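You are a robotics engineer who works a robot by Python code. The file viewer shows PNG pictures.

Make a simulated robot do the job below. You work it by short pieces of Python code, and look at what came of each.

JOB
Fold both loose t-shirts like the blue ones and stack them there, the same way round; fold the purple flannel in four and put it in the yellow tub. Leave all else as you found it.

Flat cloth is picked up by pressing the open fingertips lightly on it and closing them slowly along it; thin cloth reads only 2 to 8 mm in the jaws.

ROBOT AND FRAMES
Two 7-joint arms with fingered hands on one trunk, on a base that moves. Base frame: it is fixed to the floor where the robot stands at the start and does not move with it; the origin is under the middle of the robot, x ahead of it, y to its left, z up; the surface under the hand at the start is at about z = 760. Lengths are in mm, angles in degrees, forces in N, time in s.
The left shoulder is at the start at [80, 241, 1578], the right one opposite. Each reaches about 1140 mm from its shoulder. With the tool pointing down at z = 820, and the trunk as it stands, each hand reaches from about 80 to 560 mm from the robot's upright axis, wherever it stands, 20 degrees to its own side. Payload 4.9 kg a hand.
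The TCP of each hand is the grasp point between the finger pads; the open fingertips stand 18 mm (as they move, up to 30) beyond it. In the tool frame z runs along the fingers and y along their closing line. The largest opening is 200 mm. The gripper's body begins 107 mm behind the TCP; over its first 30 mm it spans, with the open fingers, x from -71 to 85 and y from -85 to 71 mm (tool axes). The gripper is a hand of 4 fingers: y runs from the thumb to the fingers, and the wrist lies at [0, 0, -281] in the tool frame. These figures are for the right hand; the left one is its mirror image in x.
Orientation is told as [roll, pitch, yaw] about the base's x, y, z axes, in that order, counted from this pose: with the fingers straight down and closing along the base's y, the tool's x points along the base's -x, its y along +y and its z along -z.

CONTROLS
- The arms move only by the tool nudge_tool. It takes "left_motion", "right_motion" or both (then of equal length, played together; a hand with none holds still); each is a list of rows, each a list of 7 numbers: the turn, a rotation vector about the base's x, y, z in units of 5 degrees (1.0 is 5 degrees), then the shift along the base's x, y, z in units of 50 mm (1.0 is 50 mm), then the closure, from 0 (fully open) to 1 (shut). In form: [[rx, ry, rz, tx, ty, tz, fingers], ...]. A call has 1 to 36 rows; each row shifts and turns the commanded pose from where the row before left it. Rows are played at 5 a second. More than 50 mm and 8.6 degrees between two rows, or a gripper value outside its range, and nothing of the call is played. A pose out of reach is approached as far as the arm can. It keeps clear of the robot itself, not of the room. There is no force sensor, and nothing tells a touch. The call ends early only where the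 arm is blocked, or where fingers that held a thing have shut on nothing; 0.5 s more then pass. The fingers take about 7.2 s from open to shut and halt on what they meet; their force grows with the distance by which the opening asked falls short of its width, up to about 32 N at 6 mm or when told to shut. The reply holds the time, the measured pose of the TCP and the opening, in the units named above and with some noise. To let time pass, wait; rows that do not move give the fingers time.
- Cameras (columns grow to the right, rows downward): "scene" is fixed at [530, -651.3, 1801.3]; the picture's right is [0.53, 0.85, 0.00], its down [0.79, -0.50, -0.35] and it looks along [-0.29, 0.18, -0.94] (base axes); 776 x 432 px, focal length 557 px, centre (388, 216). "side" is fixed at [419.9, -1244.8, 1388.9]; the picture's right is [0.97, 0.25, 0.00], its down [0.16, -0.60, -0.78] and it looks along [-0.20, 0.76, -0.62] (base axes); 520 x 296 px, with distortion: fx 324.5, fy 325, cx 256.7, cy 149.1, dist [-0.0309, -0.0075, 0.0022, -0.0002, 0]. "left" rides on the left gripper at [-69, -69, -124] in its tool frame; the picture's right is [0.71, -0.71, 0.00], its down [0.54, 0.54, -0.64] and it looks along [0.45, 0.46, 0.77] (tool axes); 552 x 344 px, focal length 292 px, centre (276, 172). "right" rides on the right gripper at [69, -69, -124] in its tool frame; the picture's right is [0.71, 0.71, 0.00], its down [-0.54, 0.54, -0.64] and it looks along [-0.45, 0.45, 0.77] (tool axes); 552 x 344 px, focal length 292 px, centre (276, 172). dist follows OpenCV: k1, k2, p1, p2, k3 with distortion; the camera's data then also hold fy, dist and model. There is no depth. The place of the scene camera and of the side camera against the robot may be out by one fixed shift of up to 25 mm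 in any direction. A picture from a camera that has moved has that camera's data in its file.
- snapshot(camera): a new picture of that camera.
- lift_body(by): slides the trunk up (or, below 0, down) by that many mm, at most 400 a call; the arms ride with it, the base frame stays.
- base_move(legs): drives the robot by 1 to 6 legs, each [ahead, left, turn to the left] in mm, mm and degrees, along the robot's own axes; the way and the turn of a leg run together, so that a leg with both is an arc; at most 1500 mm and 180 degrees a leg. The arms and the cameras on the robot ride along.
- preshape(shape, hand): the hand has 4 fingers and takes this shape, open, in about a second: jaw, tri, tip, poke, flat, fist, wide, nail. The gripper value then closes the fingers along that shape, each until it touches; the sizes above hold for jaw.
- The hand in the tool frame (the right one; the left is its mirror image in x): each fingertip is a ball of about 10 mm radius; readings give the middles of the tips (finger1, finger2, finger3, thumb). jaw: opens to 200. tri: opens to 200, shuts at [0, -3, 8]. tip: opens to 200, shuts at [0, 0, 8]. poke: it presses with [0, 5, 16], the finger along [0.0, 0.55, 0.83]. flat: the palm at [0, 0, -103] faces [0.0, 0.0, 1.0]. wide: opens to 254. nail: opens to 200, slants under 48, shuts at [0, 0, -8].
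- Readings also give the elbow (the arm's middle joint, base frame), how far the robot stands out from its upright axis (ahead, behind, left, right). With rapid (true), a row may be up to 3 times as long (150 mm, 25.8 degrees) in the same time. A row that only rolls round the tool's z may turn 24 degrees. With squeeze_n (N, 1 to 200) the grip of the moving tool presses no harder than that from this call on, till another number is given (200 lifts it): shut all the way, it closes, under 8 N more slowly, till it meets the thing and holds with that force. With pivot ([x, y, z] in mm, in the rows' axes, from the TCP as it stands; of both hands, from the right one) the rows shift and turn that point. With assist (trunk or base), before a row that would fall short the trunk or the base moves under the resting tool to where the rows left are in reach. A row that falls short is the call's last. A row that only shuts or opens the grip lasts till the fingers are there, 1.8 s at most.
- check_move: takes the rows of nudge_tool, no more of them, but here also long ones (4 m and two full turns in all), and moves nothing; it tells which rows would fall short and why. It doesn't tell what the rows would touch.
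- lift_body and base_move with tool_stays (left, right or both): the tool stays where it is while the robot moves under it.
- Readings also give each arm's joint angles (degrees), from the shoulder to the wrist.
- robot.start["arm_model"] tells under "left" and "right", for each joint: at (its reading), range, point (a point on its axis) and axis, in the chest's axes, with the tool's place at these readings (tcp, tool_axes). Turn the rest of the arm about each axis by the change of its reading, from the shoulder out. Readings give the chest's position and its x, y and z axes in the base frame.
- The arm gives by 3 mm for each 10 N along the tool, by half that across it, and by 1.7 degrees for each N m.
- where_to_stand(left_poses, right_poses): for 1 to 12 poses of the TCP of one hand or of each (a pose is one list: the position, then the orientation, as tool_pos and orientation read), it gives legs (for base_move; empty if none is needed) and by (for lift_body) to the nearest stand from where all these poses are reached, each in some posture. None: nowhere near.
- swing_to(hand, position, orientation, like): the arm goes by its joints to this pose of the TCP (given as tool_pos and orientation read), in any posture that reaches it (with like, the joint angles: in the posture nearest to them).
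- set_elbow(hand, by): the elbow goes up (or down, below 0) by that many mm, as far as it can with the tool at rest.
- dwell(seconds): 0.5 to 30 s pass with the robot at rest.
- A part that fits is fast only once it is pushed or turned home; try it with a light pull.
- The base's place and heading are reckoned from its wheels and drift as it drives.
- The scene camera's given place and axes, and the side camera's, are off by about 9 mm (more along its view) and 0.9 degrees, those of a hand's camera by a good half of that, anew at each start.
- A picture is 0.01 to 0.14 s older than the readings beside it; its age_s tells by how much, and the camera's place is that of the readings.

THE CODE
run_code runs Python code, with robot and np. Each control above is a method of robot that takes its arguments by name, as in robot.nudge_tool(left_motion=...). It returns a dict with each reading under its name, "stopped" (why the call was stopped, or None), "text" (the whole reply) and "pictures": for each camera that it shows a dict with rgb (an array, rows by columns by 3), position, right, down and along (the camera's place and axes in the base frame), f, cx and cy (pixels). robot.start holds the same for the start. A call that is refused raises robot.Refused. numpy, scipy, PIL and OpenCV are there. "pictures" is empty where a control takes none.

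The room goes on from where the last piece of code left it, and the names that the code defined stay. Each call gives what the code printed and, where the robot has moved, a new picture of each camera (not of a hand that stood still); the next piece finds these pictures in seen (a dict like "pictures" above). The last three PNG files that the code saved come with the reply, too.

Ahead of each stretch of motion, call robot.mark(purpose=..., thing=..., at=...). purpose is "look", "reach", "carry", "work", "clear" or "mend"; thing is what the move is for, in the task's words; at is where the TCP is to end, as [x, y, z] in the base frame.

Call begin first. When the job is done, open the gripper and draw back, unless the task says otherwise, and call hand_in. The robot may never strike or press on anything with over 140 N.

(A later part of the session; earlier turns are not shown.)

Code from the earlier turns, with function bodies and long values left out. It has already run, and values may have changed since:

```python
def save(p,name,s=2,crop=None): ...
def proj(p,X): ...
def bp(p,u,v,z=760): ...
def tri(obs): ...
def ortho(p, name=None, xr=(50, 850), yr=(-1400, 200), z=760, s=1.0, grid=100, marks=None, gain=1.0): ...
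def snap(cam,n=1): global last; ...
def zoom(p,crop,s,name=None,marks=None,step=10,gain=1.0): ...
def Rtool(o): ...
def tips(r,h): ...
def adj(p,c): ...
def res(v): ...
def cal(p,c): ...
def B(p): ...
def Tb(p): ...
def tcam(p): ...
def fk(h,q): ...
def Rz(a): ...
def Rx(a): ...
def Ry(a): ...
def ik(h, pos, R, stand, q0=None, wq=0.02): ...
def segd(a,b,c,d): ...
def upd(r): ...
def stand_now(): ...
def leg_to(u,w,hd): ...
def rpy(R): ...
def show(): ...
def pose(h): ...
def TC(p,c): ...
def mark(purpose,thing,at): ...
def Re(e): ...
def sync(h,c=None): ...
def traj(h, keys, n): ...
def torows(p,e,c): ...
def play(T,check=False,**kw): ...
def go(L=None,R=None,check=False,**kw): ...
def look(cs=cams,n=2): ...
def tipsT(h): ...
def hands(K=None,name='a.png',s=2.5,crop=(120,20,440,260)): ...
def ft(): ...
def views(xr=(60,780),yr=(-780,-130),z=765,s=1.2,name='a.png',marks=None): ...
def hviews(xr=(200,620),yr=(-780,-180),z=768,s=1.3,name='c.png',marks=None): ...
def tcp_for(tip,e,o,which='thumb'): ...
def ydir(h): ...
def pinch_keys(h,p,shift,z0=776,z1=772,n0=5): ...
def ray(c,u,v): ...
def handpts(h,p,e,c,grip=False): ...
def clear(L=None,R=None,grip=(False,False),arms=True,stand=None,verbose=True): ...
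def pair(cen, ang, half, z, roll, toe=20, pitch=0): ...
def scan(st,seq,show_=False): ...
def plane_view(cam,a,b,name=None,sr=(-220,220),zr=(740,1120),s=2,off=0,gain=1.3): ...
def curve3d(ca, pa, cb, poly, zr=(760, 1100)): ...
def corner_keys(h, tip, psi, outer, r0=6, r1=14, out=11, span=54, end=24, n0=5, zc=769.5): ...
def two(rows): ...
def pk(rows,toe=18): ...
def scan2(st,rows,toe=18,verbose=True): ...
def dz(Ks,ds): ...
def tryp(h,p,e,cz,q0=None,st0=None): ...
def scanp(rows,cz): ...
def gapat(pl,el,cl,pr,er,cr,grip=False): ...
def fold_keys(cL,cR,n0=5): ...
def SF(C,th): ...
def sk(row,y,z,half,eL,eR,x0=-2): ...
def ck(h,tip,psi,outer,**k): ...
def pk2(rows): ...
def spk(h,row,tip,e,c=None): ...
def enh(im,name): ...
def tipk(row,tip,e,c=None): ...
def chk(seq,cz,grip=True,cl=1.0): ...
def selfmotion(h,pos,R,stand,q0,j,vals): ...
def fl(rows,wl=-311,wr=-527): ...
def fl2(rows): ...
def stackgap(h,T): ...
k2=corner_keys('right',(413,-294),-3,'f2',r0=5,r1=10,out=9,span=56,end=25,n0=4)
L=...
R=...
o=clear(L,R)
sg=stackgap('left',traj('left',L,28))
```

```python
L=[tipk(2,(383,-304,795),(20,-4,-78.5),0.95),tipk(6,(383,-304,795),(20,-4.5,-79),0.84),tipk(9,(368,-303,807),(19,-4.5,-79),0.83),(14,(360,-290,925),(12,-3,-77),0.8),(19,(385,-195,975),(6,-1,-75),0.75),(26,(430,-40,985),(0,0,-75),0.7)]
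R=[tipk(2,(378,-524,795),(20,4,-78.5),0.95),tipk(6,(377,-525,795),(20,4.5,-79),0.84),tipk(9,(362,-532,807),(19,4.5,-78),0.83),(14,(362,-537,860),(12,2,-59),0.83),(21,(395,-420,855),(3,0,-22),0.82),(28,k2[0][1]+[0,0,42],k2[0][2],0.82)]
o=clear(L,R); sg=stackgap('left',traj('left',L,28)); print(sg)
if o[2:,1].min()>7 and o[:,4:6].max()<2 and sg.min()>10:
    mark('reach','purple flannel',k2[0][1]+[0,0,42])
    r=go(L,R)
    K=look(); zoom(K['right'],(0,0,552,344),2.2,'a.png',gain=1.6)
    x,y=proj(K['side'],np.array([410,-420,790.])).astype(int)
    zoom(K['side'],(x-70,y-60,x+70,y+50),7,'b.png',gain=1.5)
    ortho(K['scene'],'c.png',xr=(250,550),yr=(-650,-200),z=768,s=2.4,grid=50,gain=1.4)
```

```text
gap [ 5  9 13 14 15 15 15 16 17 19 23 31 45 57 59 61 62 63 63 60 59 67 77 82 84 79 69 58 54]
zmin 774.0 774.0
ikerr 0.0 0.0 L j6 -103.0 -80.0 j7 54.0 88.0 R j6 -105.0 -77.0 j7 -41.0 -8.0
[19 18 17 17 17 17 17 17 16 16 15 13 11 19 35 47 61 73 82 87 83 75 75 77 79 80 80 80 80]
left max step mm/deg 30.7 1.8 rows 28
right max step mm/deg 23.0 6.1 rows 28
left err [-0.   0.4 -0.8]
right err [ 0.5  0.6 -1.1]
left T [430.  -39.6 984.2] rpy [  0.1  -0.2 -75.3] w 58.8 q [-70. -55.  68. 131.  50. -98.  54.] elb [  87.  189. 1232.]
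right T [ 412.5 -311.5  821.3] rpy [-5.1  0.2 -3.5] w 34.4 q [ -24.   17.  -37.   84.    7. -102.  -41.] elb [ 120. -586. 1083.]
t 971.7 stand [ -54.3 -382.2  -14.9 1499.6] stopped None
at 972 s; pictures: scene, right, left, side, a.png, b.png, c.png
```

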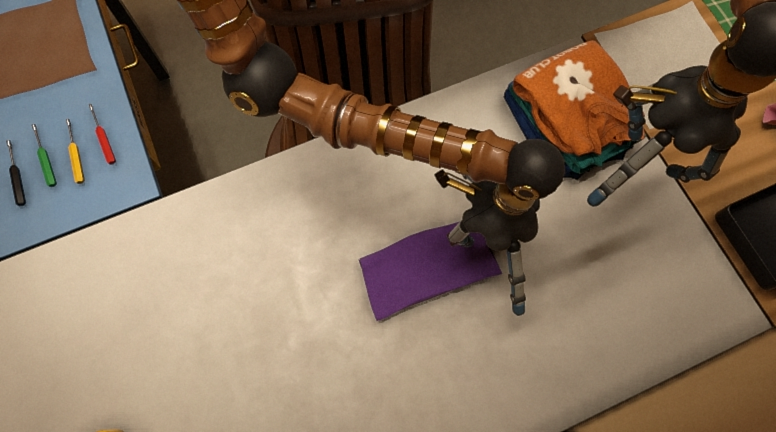

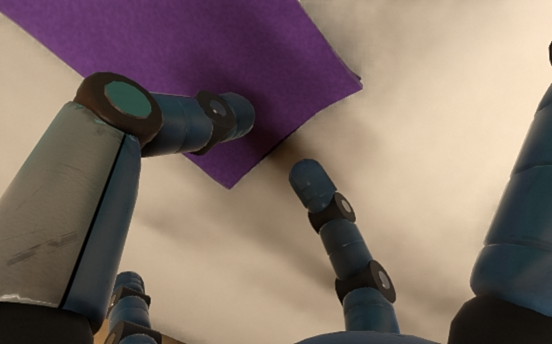

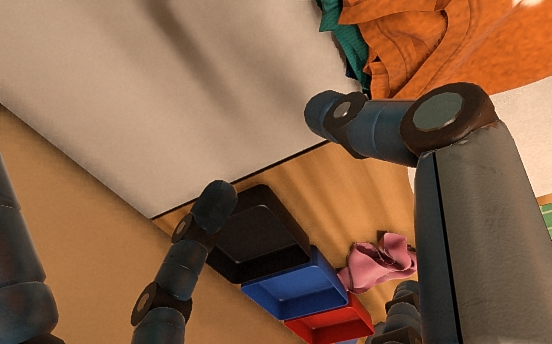

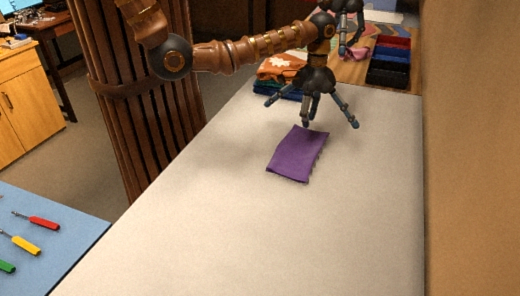

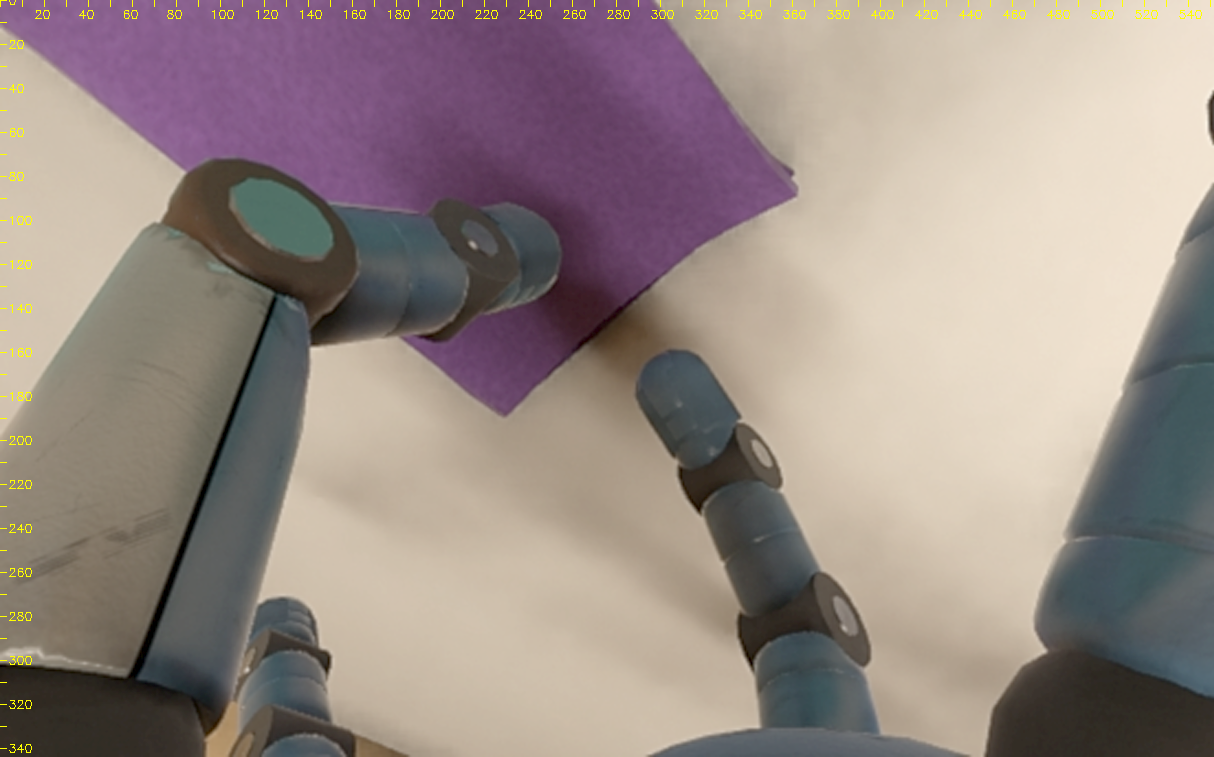

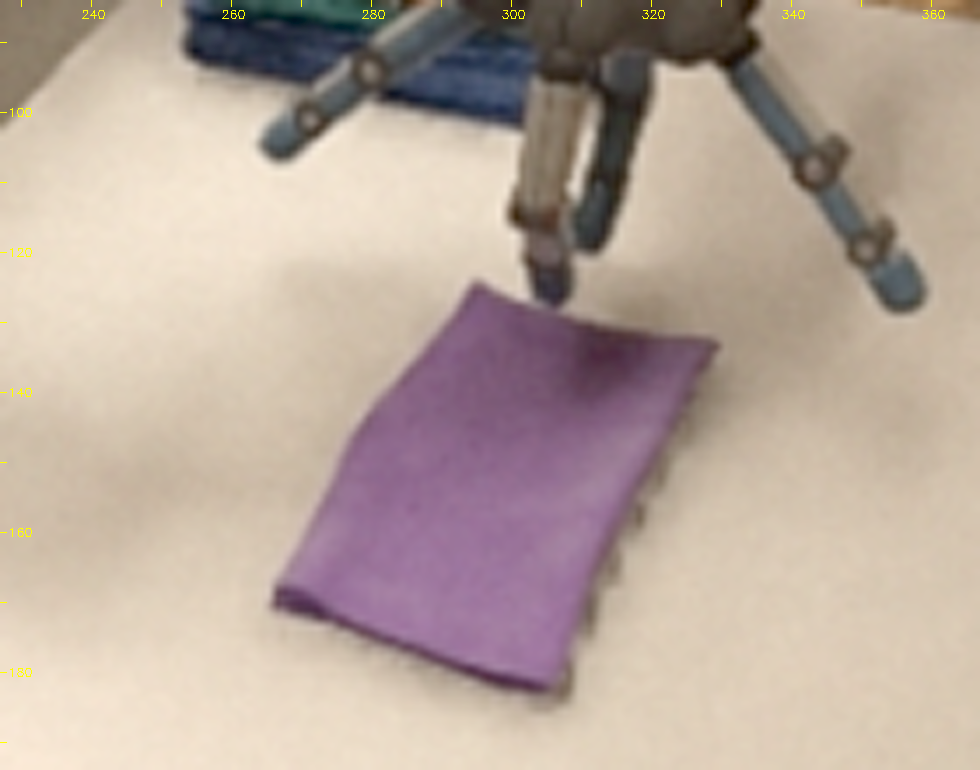

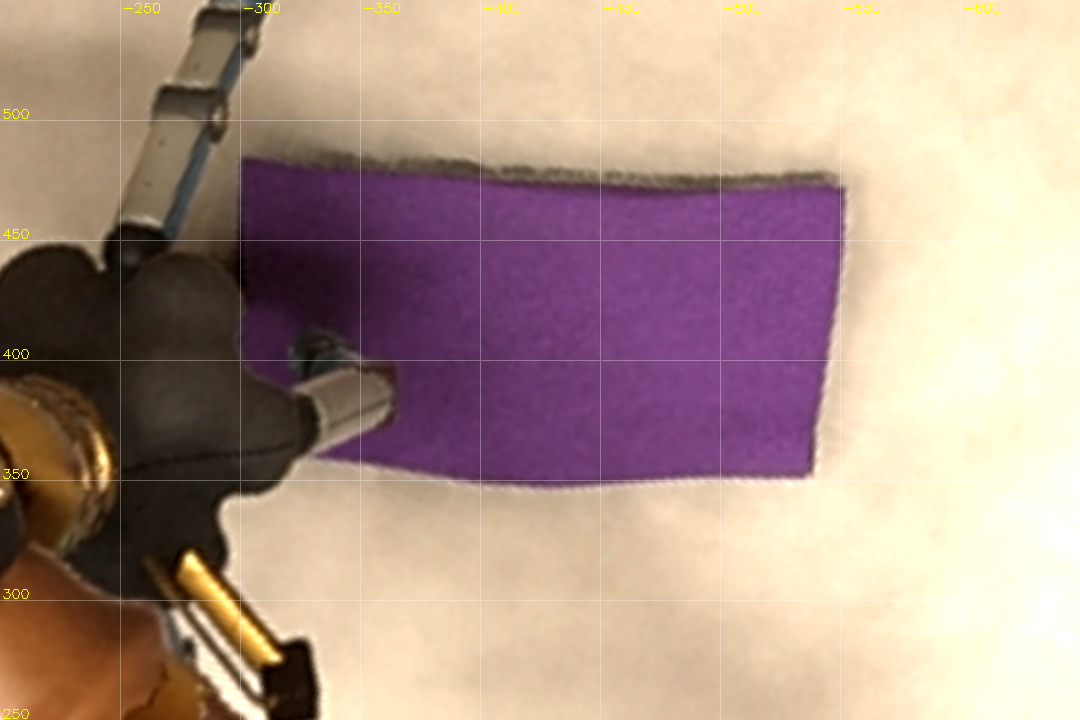

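```python
Rc=K['right']; pts=np.array([bp(Rc,x,y,765) for x,y in[(362,89),(320,111),(285,140),(255,165),(230,189)]]); print(pts)
we=np.interp(414,pts[:,0],pts[:,1])
k2=corner_keys('right',(414,we),-4,'f2',r0=5.5,r1=12,out=9,span=56,end=25,n0=4); print(k2)
o=clear(None,k2)
if o[:,1].min()>7 and abs(we+294)<8:
    mark('reach','purple flannel',k2[2][1])
    r=go(None,k2,squeeze_n=9)
    K=look(); zoom(K['right'],(130,20,420,260),4,'a.png',gain=1.8); print(tipsT('right'))
    x,y=proj(K['side'],np.array([410,-420,790.])).astype(int)
    zoom(K['side'],(x-70,y-60,x+70,y+50),7,'b.png',gain=1.5)
```

```text
[[ 362.8 -283.5  765. ]
 [ 391.3 -291.9  765. ]
 [ 424.  -293.7  765. ]
 [ 456.2 -295.4  765. ]
 [ 489.3 -295.   765. ]]
[(4, array([ 412.7, -311.2,  780.6]), (-5.5, 0, -4), 0.8200000000000001), (8, array([ 412.2, -318.9,  777.9]), (-7.449999999999999, 0, -4), 0.91), (12, array([ 411.6, -327.2,  777.6]), (-12, 0, -4), 1.0), (16, None, None, 1.0)]
gap [54 55 59 59 57 57 57 57 57 55 51 47 45 45 45 45 45]
zmin 965.0 755.0
ikerr 0.0 0.0 L j6 -98.0 -98.0 j7 53.0 53.0 R j6 -102.0 -96.0 j7 -41.0 -38.0
right max step mm/deg 14.3 1.5 rows 16
right err [ 0.4 -0.4 -0.5]
left T [429.8 -39.7 984.2] rpy [  0.1  -0.2 -75.3] w 58.8 q [-70. -55.  68. 131.  50. -98.  54.] elb [  88.  190. 1231.]
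right T [ 412.  -327.6  777.1] rpy [-11.8  -0.1  -4.3] w 24.8 q [ -26.   19.  -38.   76.    4. -100.  -39.] elb [ 129. -577. 1088.]
t 975.3 stand [ -54.3 -382.2  -14.9 1499.7] stopped None
[[ 296.  -319.8  771.5]
 [ 412.8 -315.4  771.5]
 [ 526.9 -336.5  771.4]
 [ 411.2 -344.8  776.7]]
at 975 s; pictures: scene, right, side, a.png, b.png
```

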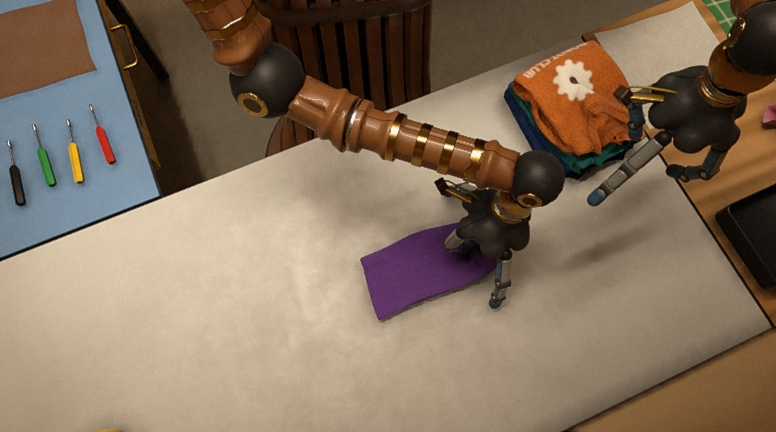

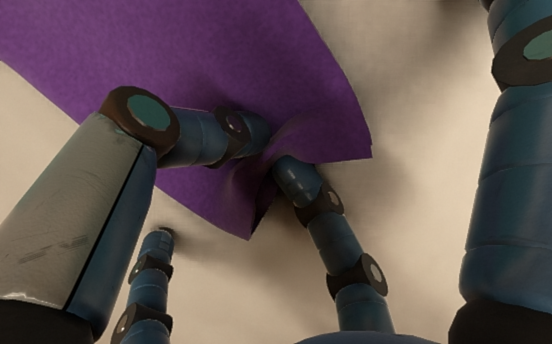

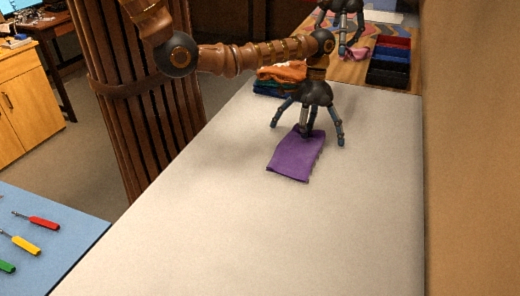

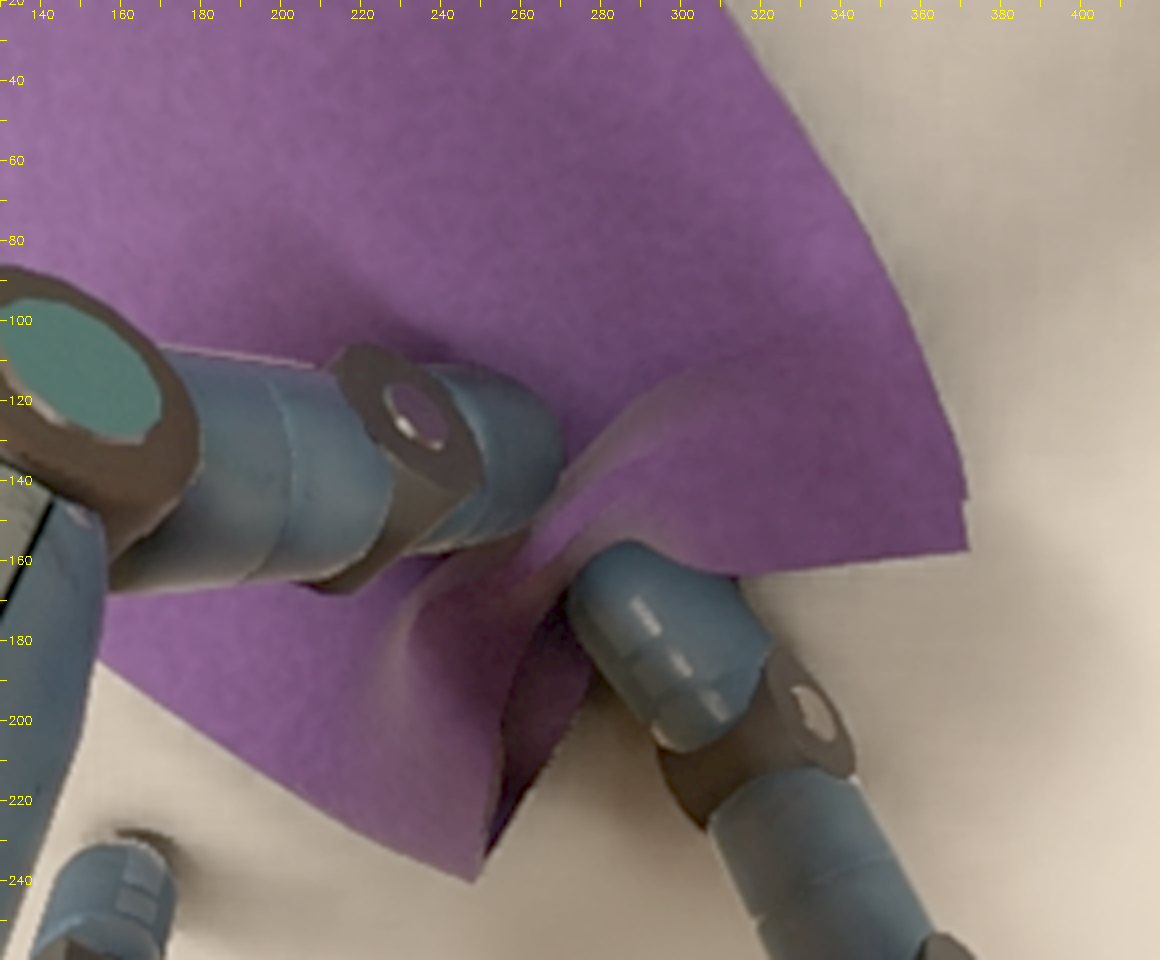

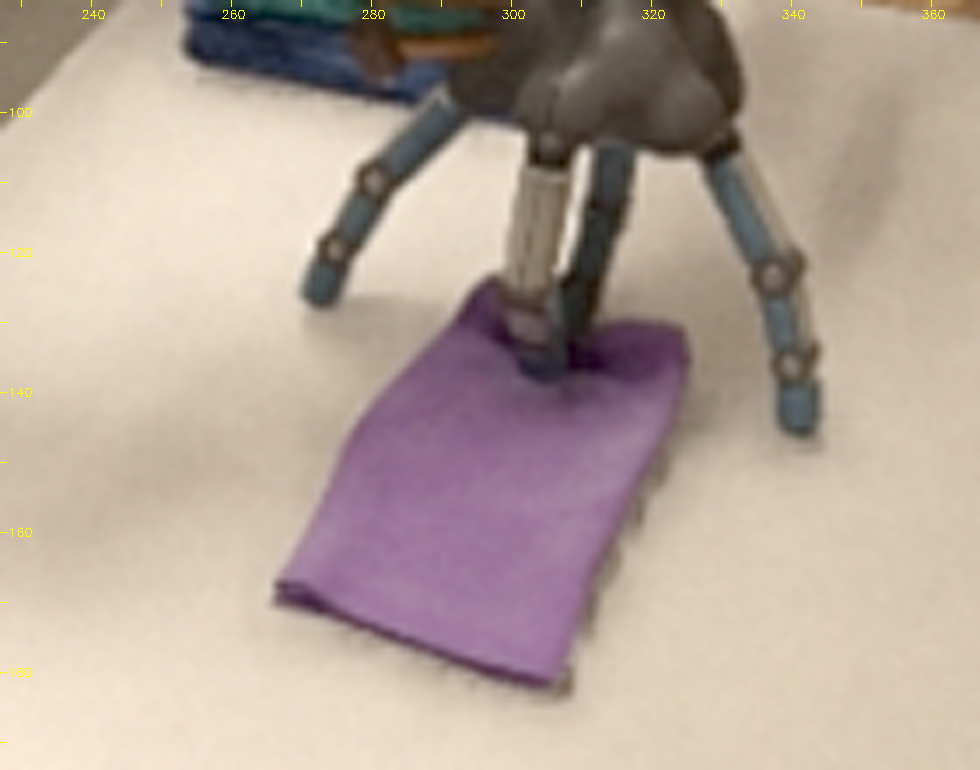

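```python
Rc=K['right']
for x,y in[(278,185),(268,208),(251,235),(372,144),(372,157),(316,164)]: print((x,y),bp(Rc,x,y,764),bp(Rc,x,y,774))
zoom(Rc,(225,125,345,250),8,'a.png',gain=2.6)
```

```text
(278, 185) [ 429.5 -309.8  764. ] [ 423.5 -313.3  774. ]
(268, 208) [ 447.6 -302.4  764. ] [ 440.4 -306.4  774. ]
(251, 235) [ 474.7 -294.9  764. ] [ 465.6 -299.4  774. ]
(372, 144) [ 372.8 -292.7  764. ] [ 370.7 -297.3  774. ]
(372, 157) [ 377.8 -286.6  764. ] [ 375.3 -291.7  774. ]
(316, 164) [ 402.7 -304.4  764. ] [ 398.5 -308.3  774. ]
at 975 s; pictures: a.png
```

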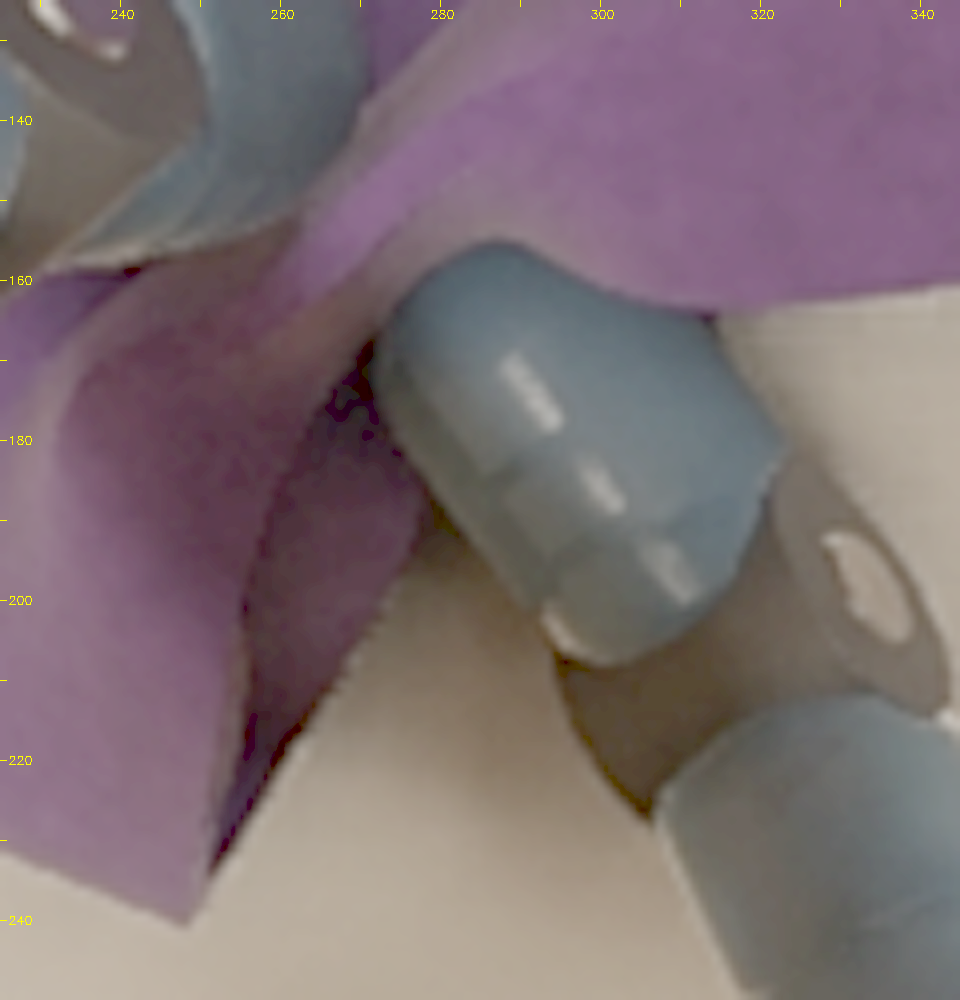

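```python
R=[tipk(3,(411,-340,803),(-10,0,-4)),tipk(7,(409,-380,843),(-3,0,-4)),tipk(11,(407,-425,857),(5,0,-4))]
o=clear(None,R,grip=(False,True))
if o[:,1].min()>7:
    mark('work','purple flannel',(404,-494,805))
    r=go(None,R)
    K=look(); zoom(K['right'],(0,0,552,344),2.2,'a.png',gain=1.8); print(tipsT('right'))
    x,y=proj(K['side'],np.array([410,-440,800.])).astype(int)
    zoom(K['side'],(x-70,y-60,x+70,y+50),7,'b.png',gain=1.5)
    ortho(K['scene'],'c.png',xr=(250,550),yr=(-650,-200),z=768,s=2.4,grid=50,gain=1.4)
```

```text
gap [ 45  49  58  70  76  88 103 118 136 158 175 182]
zmin 965.0 756.0
ikerr 0.0 0.0 L j6 -98.0 -98.0 j7 53.0 53.0 R j6 -106.0 -100.0 j7 -59.0 -38.0
right max step mm/deg 15.8 2.6 rows 11
right err [ 1.  -0.1 -1.1]
left T [430.  -39.6 984.1] rpy [  0.1  -0.2 -75.3] w 58.8 q [-70. -55.  69. 131.  50. -98.  54.] elb [  87.  189. 1232.]
right T [ 407.9 -425.8  863.9] rpy [ 5.   0.2 -4.4] w 24.8 q [  -8.    5.  -30.  104.    7. -105.  -60.] elb [  35. -624. 1057.]
t 977.9 stand [ -54.3 -382.2  -14.9 1499.6] stopped None
[[ 292.  -416.2  858.8]
 [ 408.8 -412.5  862.1]
 [ 523.  -433.2  857.8]
 [ 407.  -440.1  858.1]]
at 978 s; pictures: scene, right, side, a.png, b.png, c.png
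```

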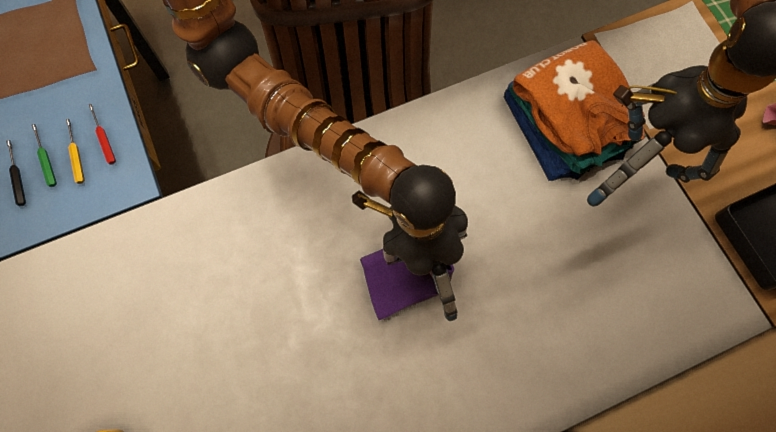

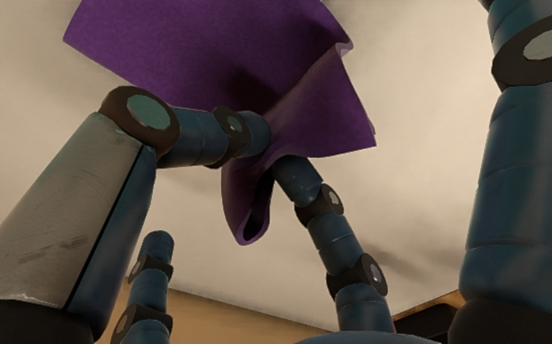

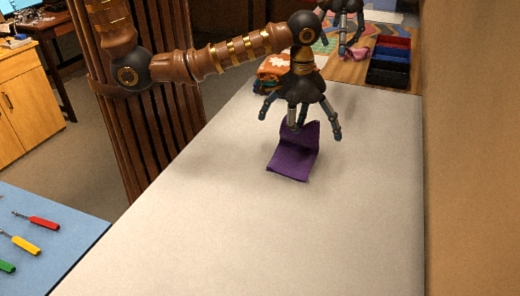

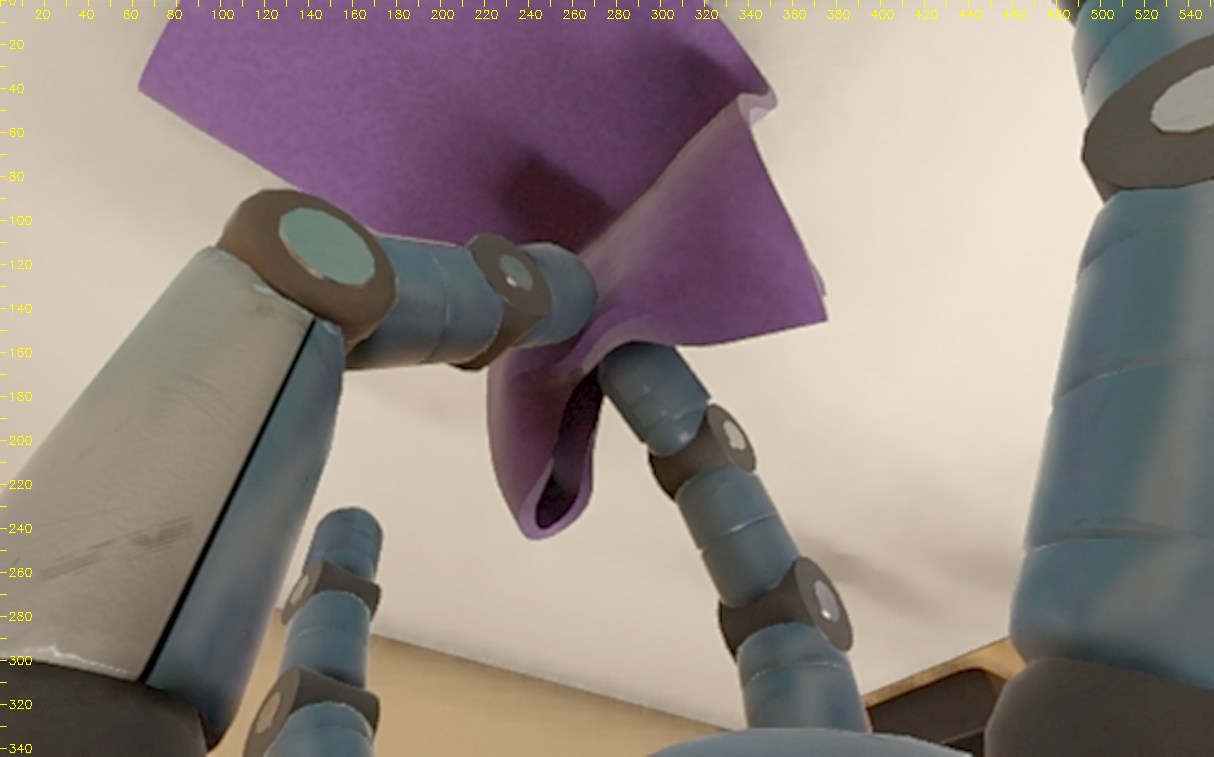

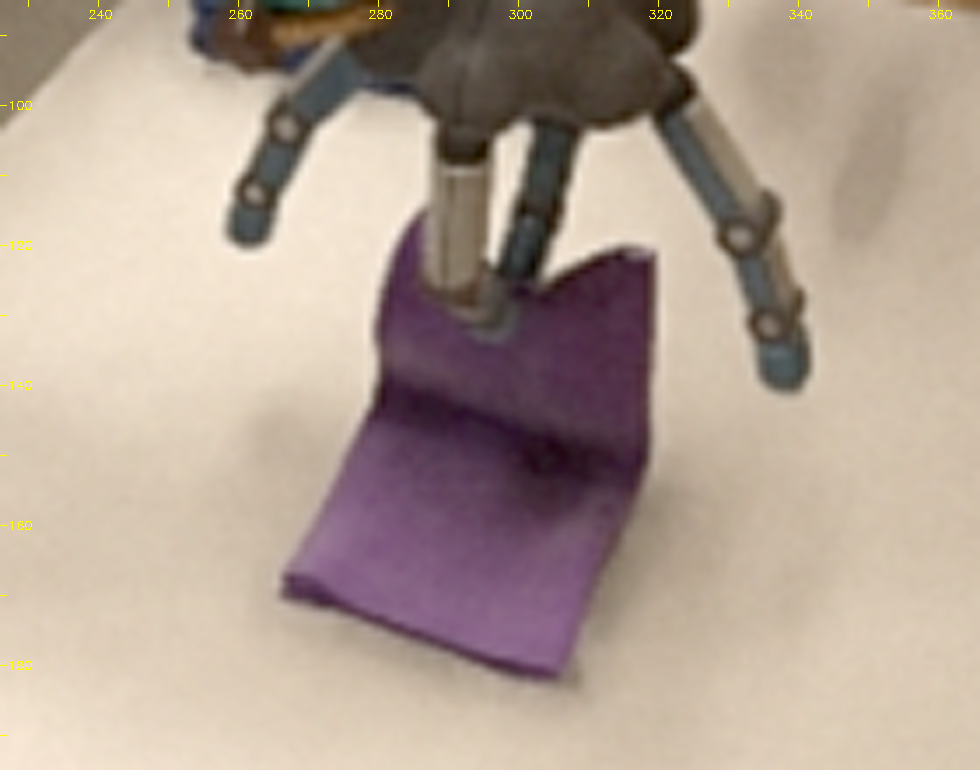

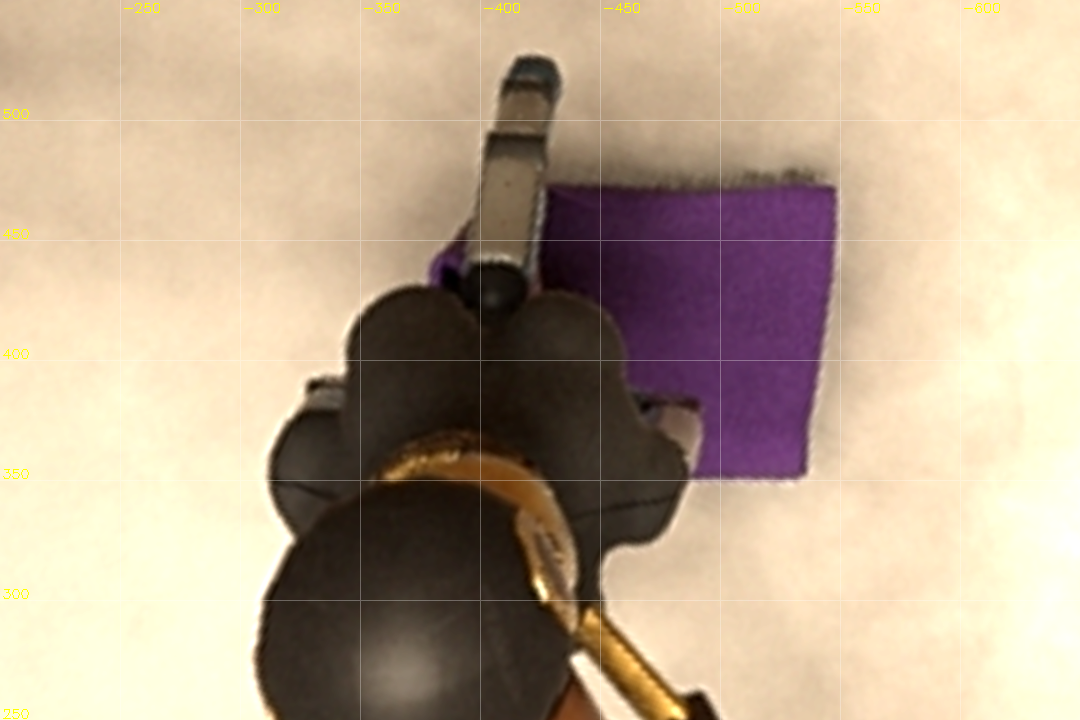

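```python
Rc,Sd,Sc=K['right'],K['side'],K['scene']
print(bp(Rc,63,40,766),bp(Rc,352,47,768),bp(Sd,318,153,768),bp(Sd,280,143,768))
print(tri([(Rc,244,245),(Sd,318,121)]),tri([(Rc,375,146),(Sd,288,114)]))
```

```text
[ 474.2 -548.4  766. ] [ 349.9 -391.6  768. ] [ 471.9 -409.4  768. ] [ 348.9 -404.4  768. ]
(array([ 459.3, -405.9,  879.6]), [1.6508704032315997, 1.6508704032314547]) (array([ 366. , -396.3,  873.2]), [0.9100132776010834, 0.9100132776011503])
at 978 s; pictures: none, as the robot has not moved
```

```python
R=[tipk(4,(406,-463,844),(13,0,-4)),tipk(7,(405,-489,820),(19,0,-4)),tipk(10,(404,-500,799),(23,0,-4))]
o=clear(None,R,grip=(False,True))
r=go(None,R)
K=look(); zoom(K['right'],(0,0,552,344),2.2,'a.png',gain=1.8); print(tipsT('right'))
x,y=proj(K['side'],np.array([410,-470,800.])).astype(int)
zoom(K['side'],(x-60,y-50,x+60,y+45),8,'b.png',gain=1.5)
ortho(K['scene'],'c.png',xr=(250,550),yr=(-680,-280),z=772,s=2.6,grid=50,gain=1.4)
```

```text
gap [182 189 204 223 238 252 266 277 287 295 299]
zmin 965.0 783.0
ikerr 0.0 0.0 L j6 -98.0 -98.0 j7 53.0 53.0 R j6 -105.0 -95.0 j7 -81.0 -59.0
right max step mm/deg 13.5 2.6 rows 10
right err [ 0.4 -0.4 -1.4]
left T [430.  -39.7 984.2] rpy [  0.1  -0.2 -75.3] w 58.8 q [-70. -55.  69. 131.  50. -98.  54.] elb [  87.  190. 1232.]
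right T [ 404.2 -503.5  805. ] rpy [23.   0.3 -4.3] w 24.8 q [  3.  -3. -19. 100.  22. -95. -82.] elb [ -19. -629. 1051.]
t 980.4 stand [ -54.3 -382.2  -14.9 1499.6] stopped None
[[ 288.4 -492.4  800.6]
 [ 405.1 -490.3  807.4]
 [ 519.4 -509.1  799.4]
 [ 403.4 -515.3  795.1]]
at 980 s; pictures: scene, right, side, a.png, b.png, c.png
```

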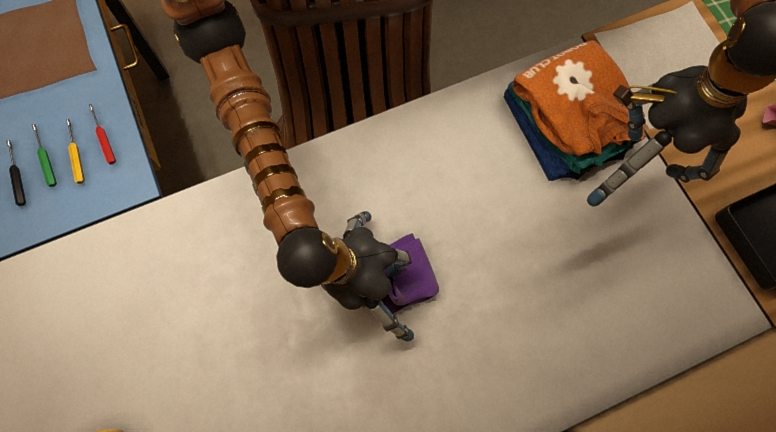

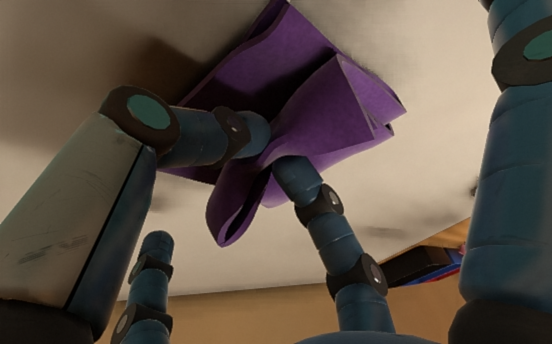

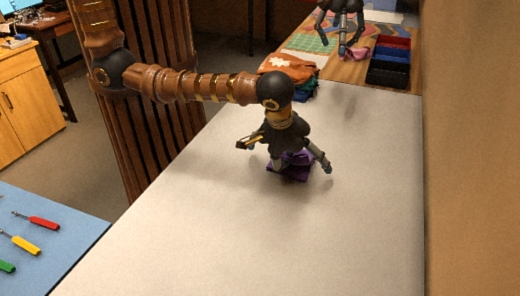

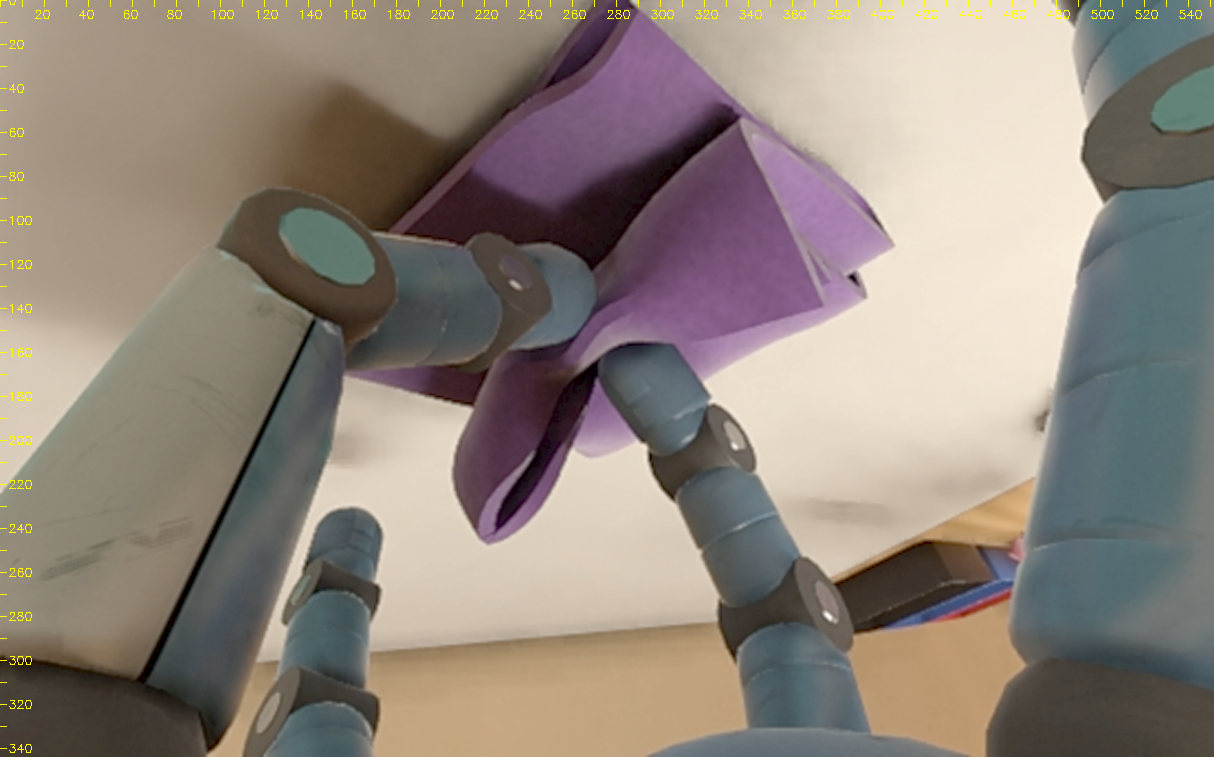

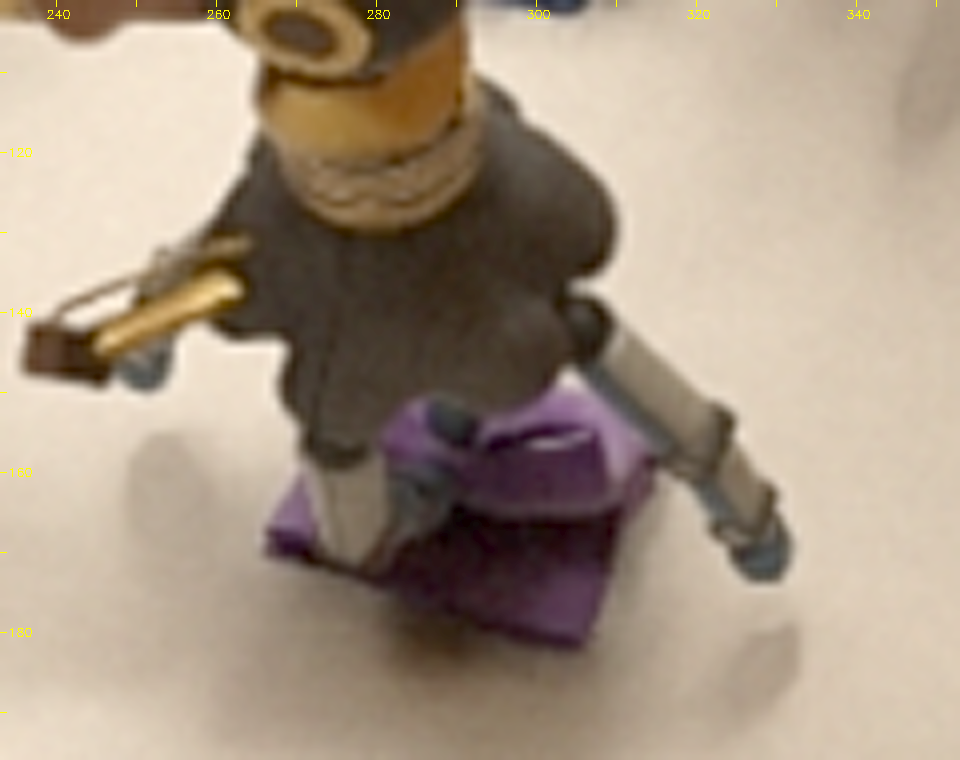

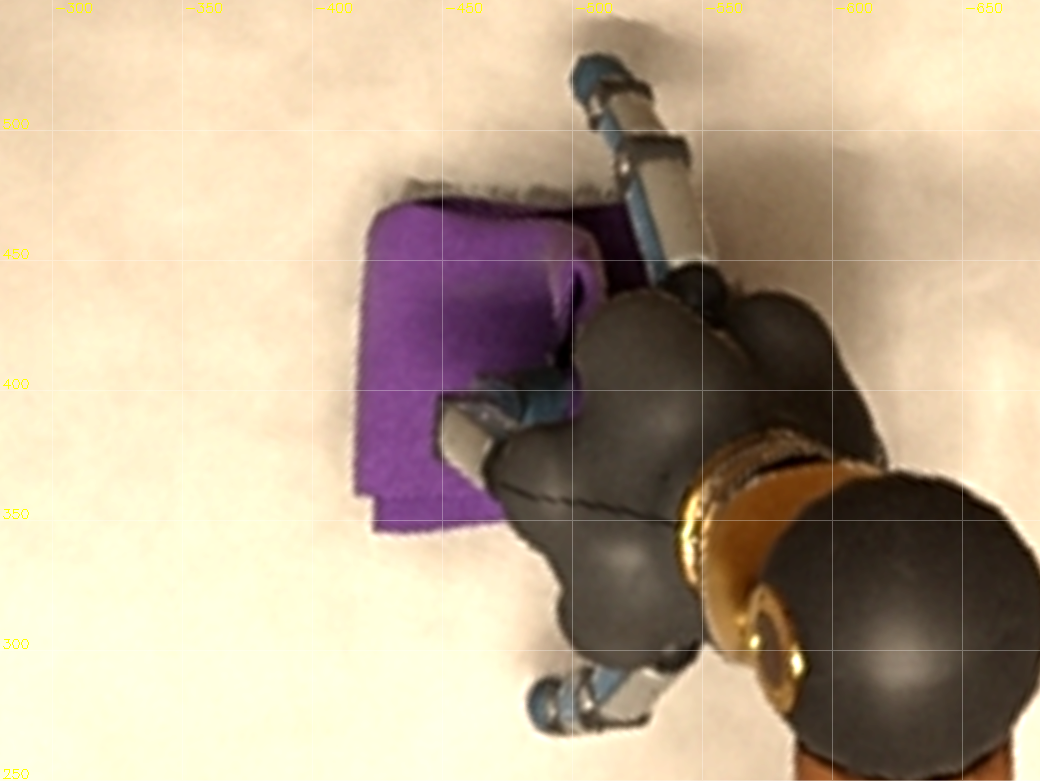

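```python
R=[tipk(6,(404,-500,799),(17,0,-4),0.83),tipk(9,(404,-525,795),(5,0,-4),0.82),tipk(14,(404,-570,793),(0,0,-4),0.82),tipk(17,(405,-580,825),(2,0,-4),0.82)]
o=clear(None,R)
r=go(None,R)
K=look(); zoom(K['right'],(100,0,552,300),2.6,'a.png',gain=1.8); print(tipsT('right'))
x,y=proj(K['side'],np.array([410,-470,800.])).astype(int)
zoom(K['side'],(x-60,y-50,x+60,y+45),8,'b.png',gain=1.5)
ortho(K['scene'],'c.png',xr=(250,550),yr=(-680,-280),z=772,s=2.6,grid=50,gain=1.4)
```

```text
gap [299 297 294 291 288 285 281 283 284 285 290 296 304 311 316 321 326 328]
zmin 965.0 779.0
ikerr 0.0 0.0 L j6 -98.0 -98.0 j7 53.0 53.0 R j6 -104.0 -95.0 j7 -81.0 -74.0
right max step mm/deg 15.9 5.0 rows 17
right err [ 0.2 -0.8 -0.4]
left T [429.9 -39.6 984.2] rpy [  0.1  -0.2 -75.3] w 58.8 q [-70. -55.  69. 131.  50. -98.  54.] elb [  87.  190. 1232.]
right T [ 405.2 -581.1  832.6] rpy [ 2.1 -0.1 -4.3] w 34.4 q [   0.   -1.  -20.  105.    2. -104.  -80.] elb [  -7. -631. 1052.]
t 984.3 stand [ -54.3 -382.2  -14.9 1499.6] stopped None
[[ 259.3 -570.9  845.2]
 [ 407.8 -553.8  825.6]
 [ 551.4 -593.   847.2]
 [ 403.5 -607.8  823.6]]
at 984 s; pictures: scene, right, side, a.png, b.png, c.png
```

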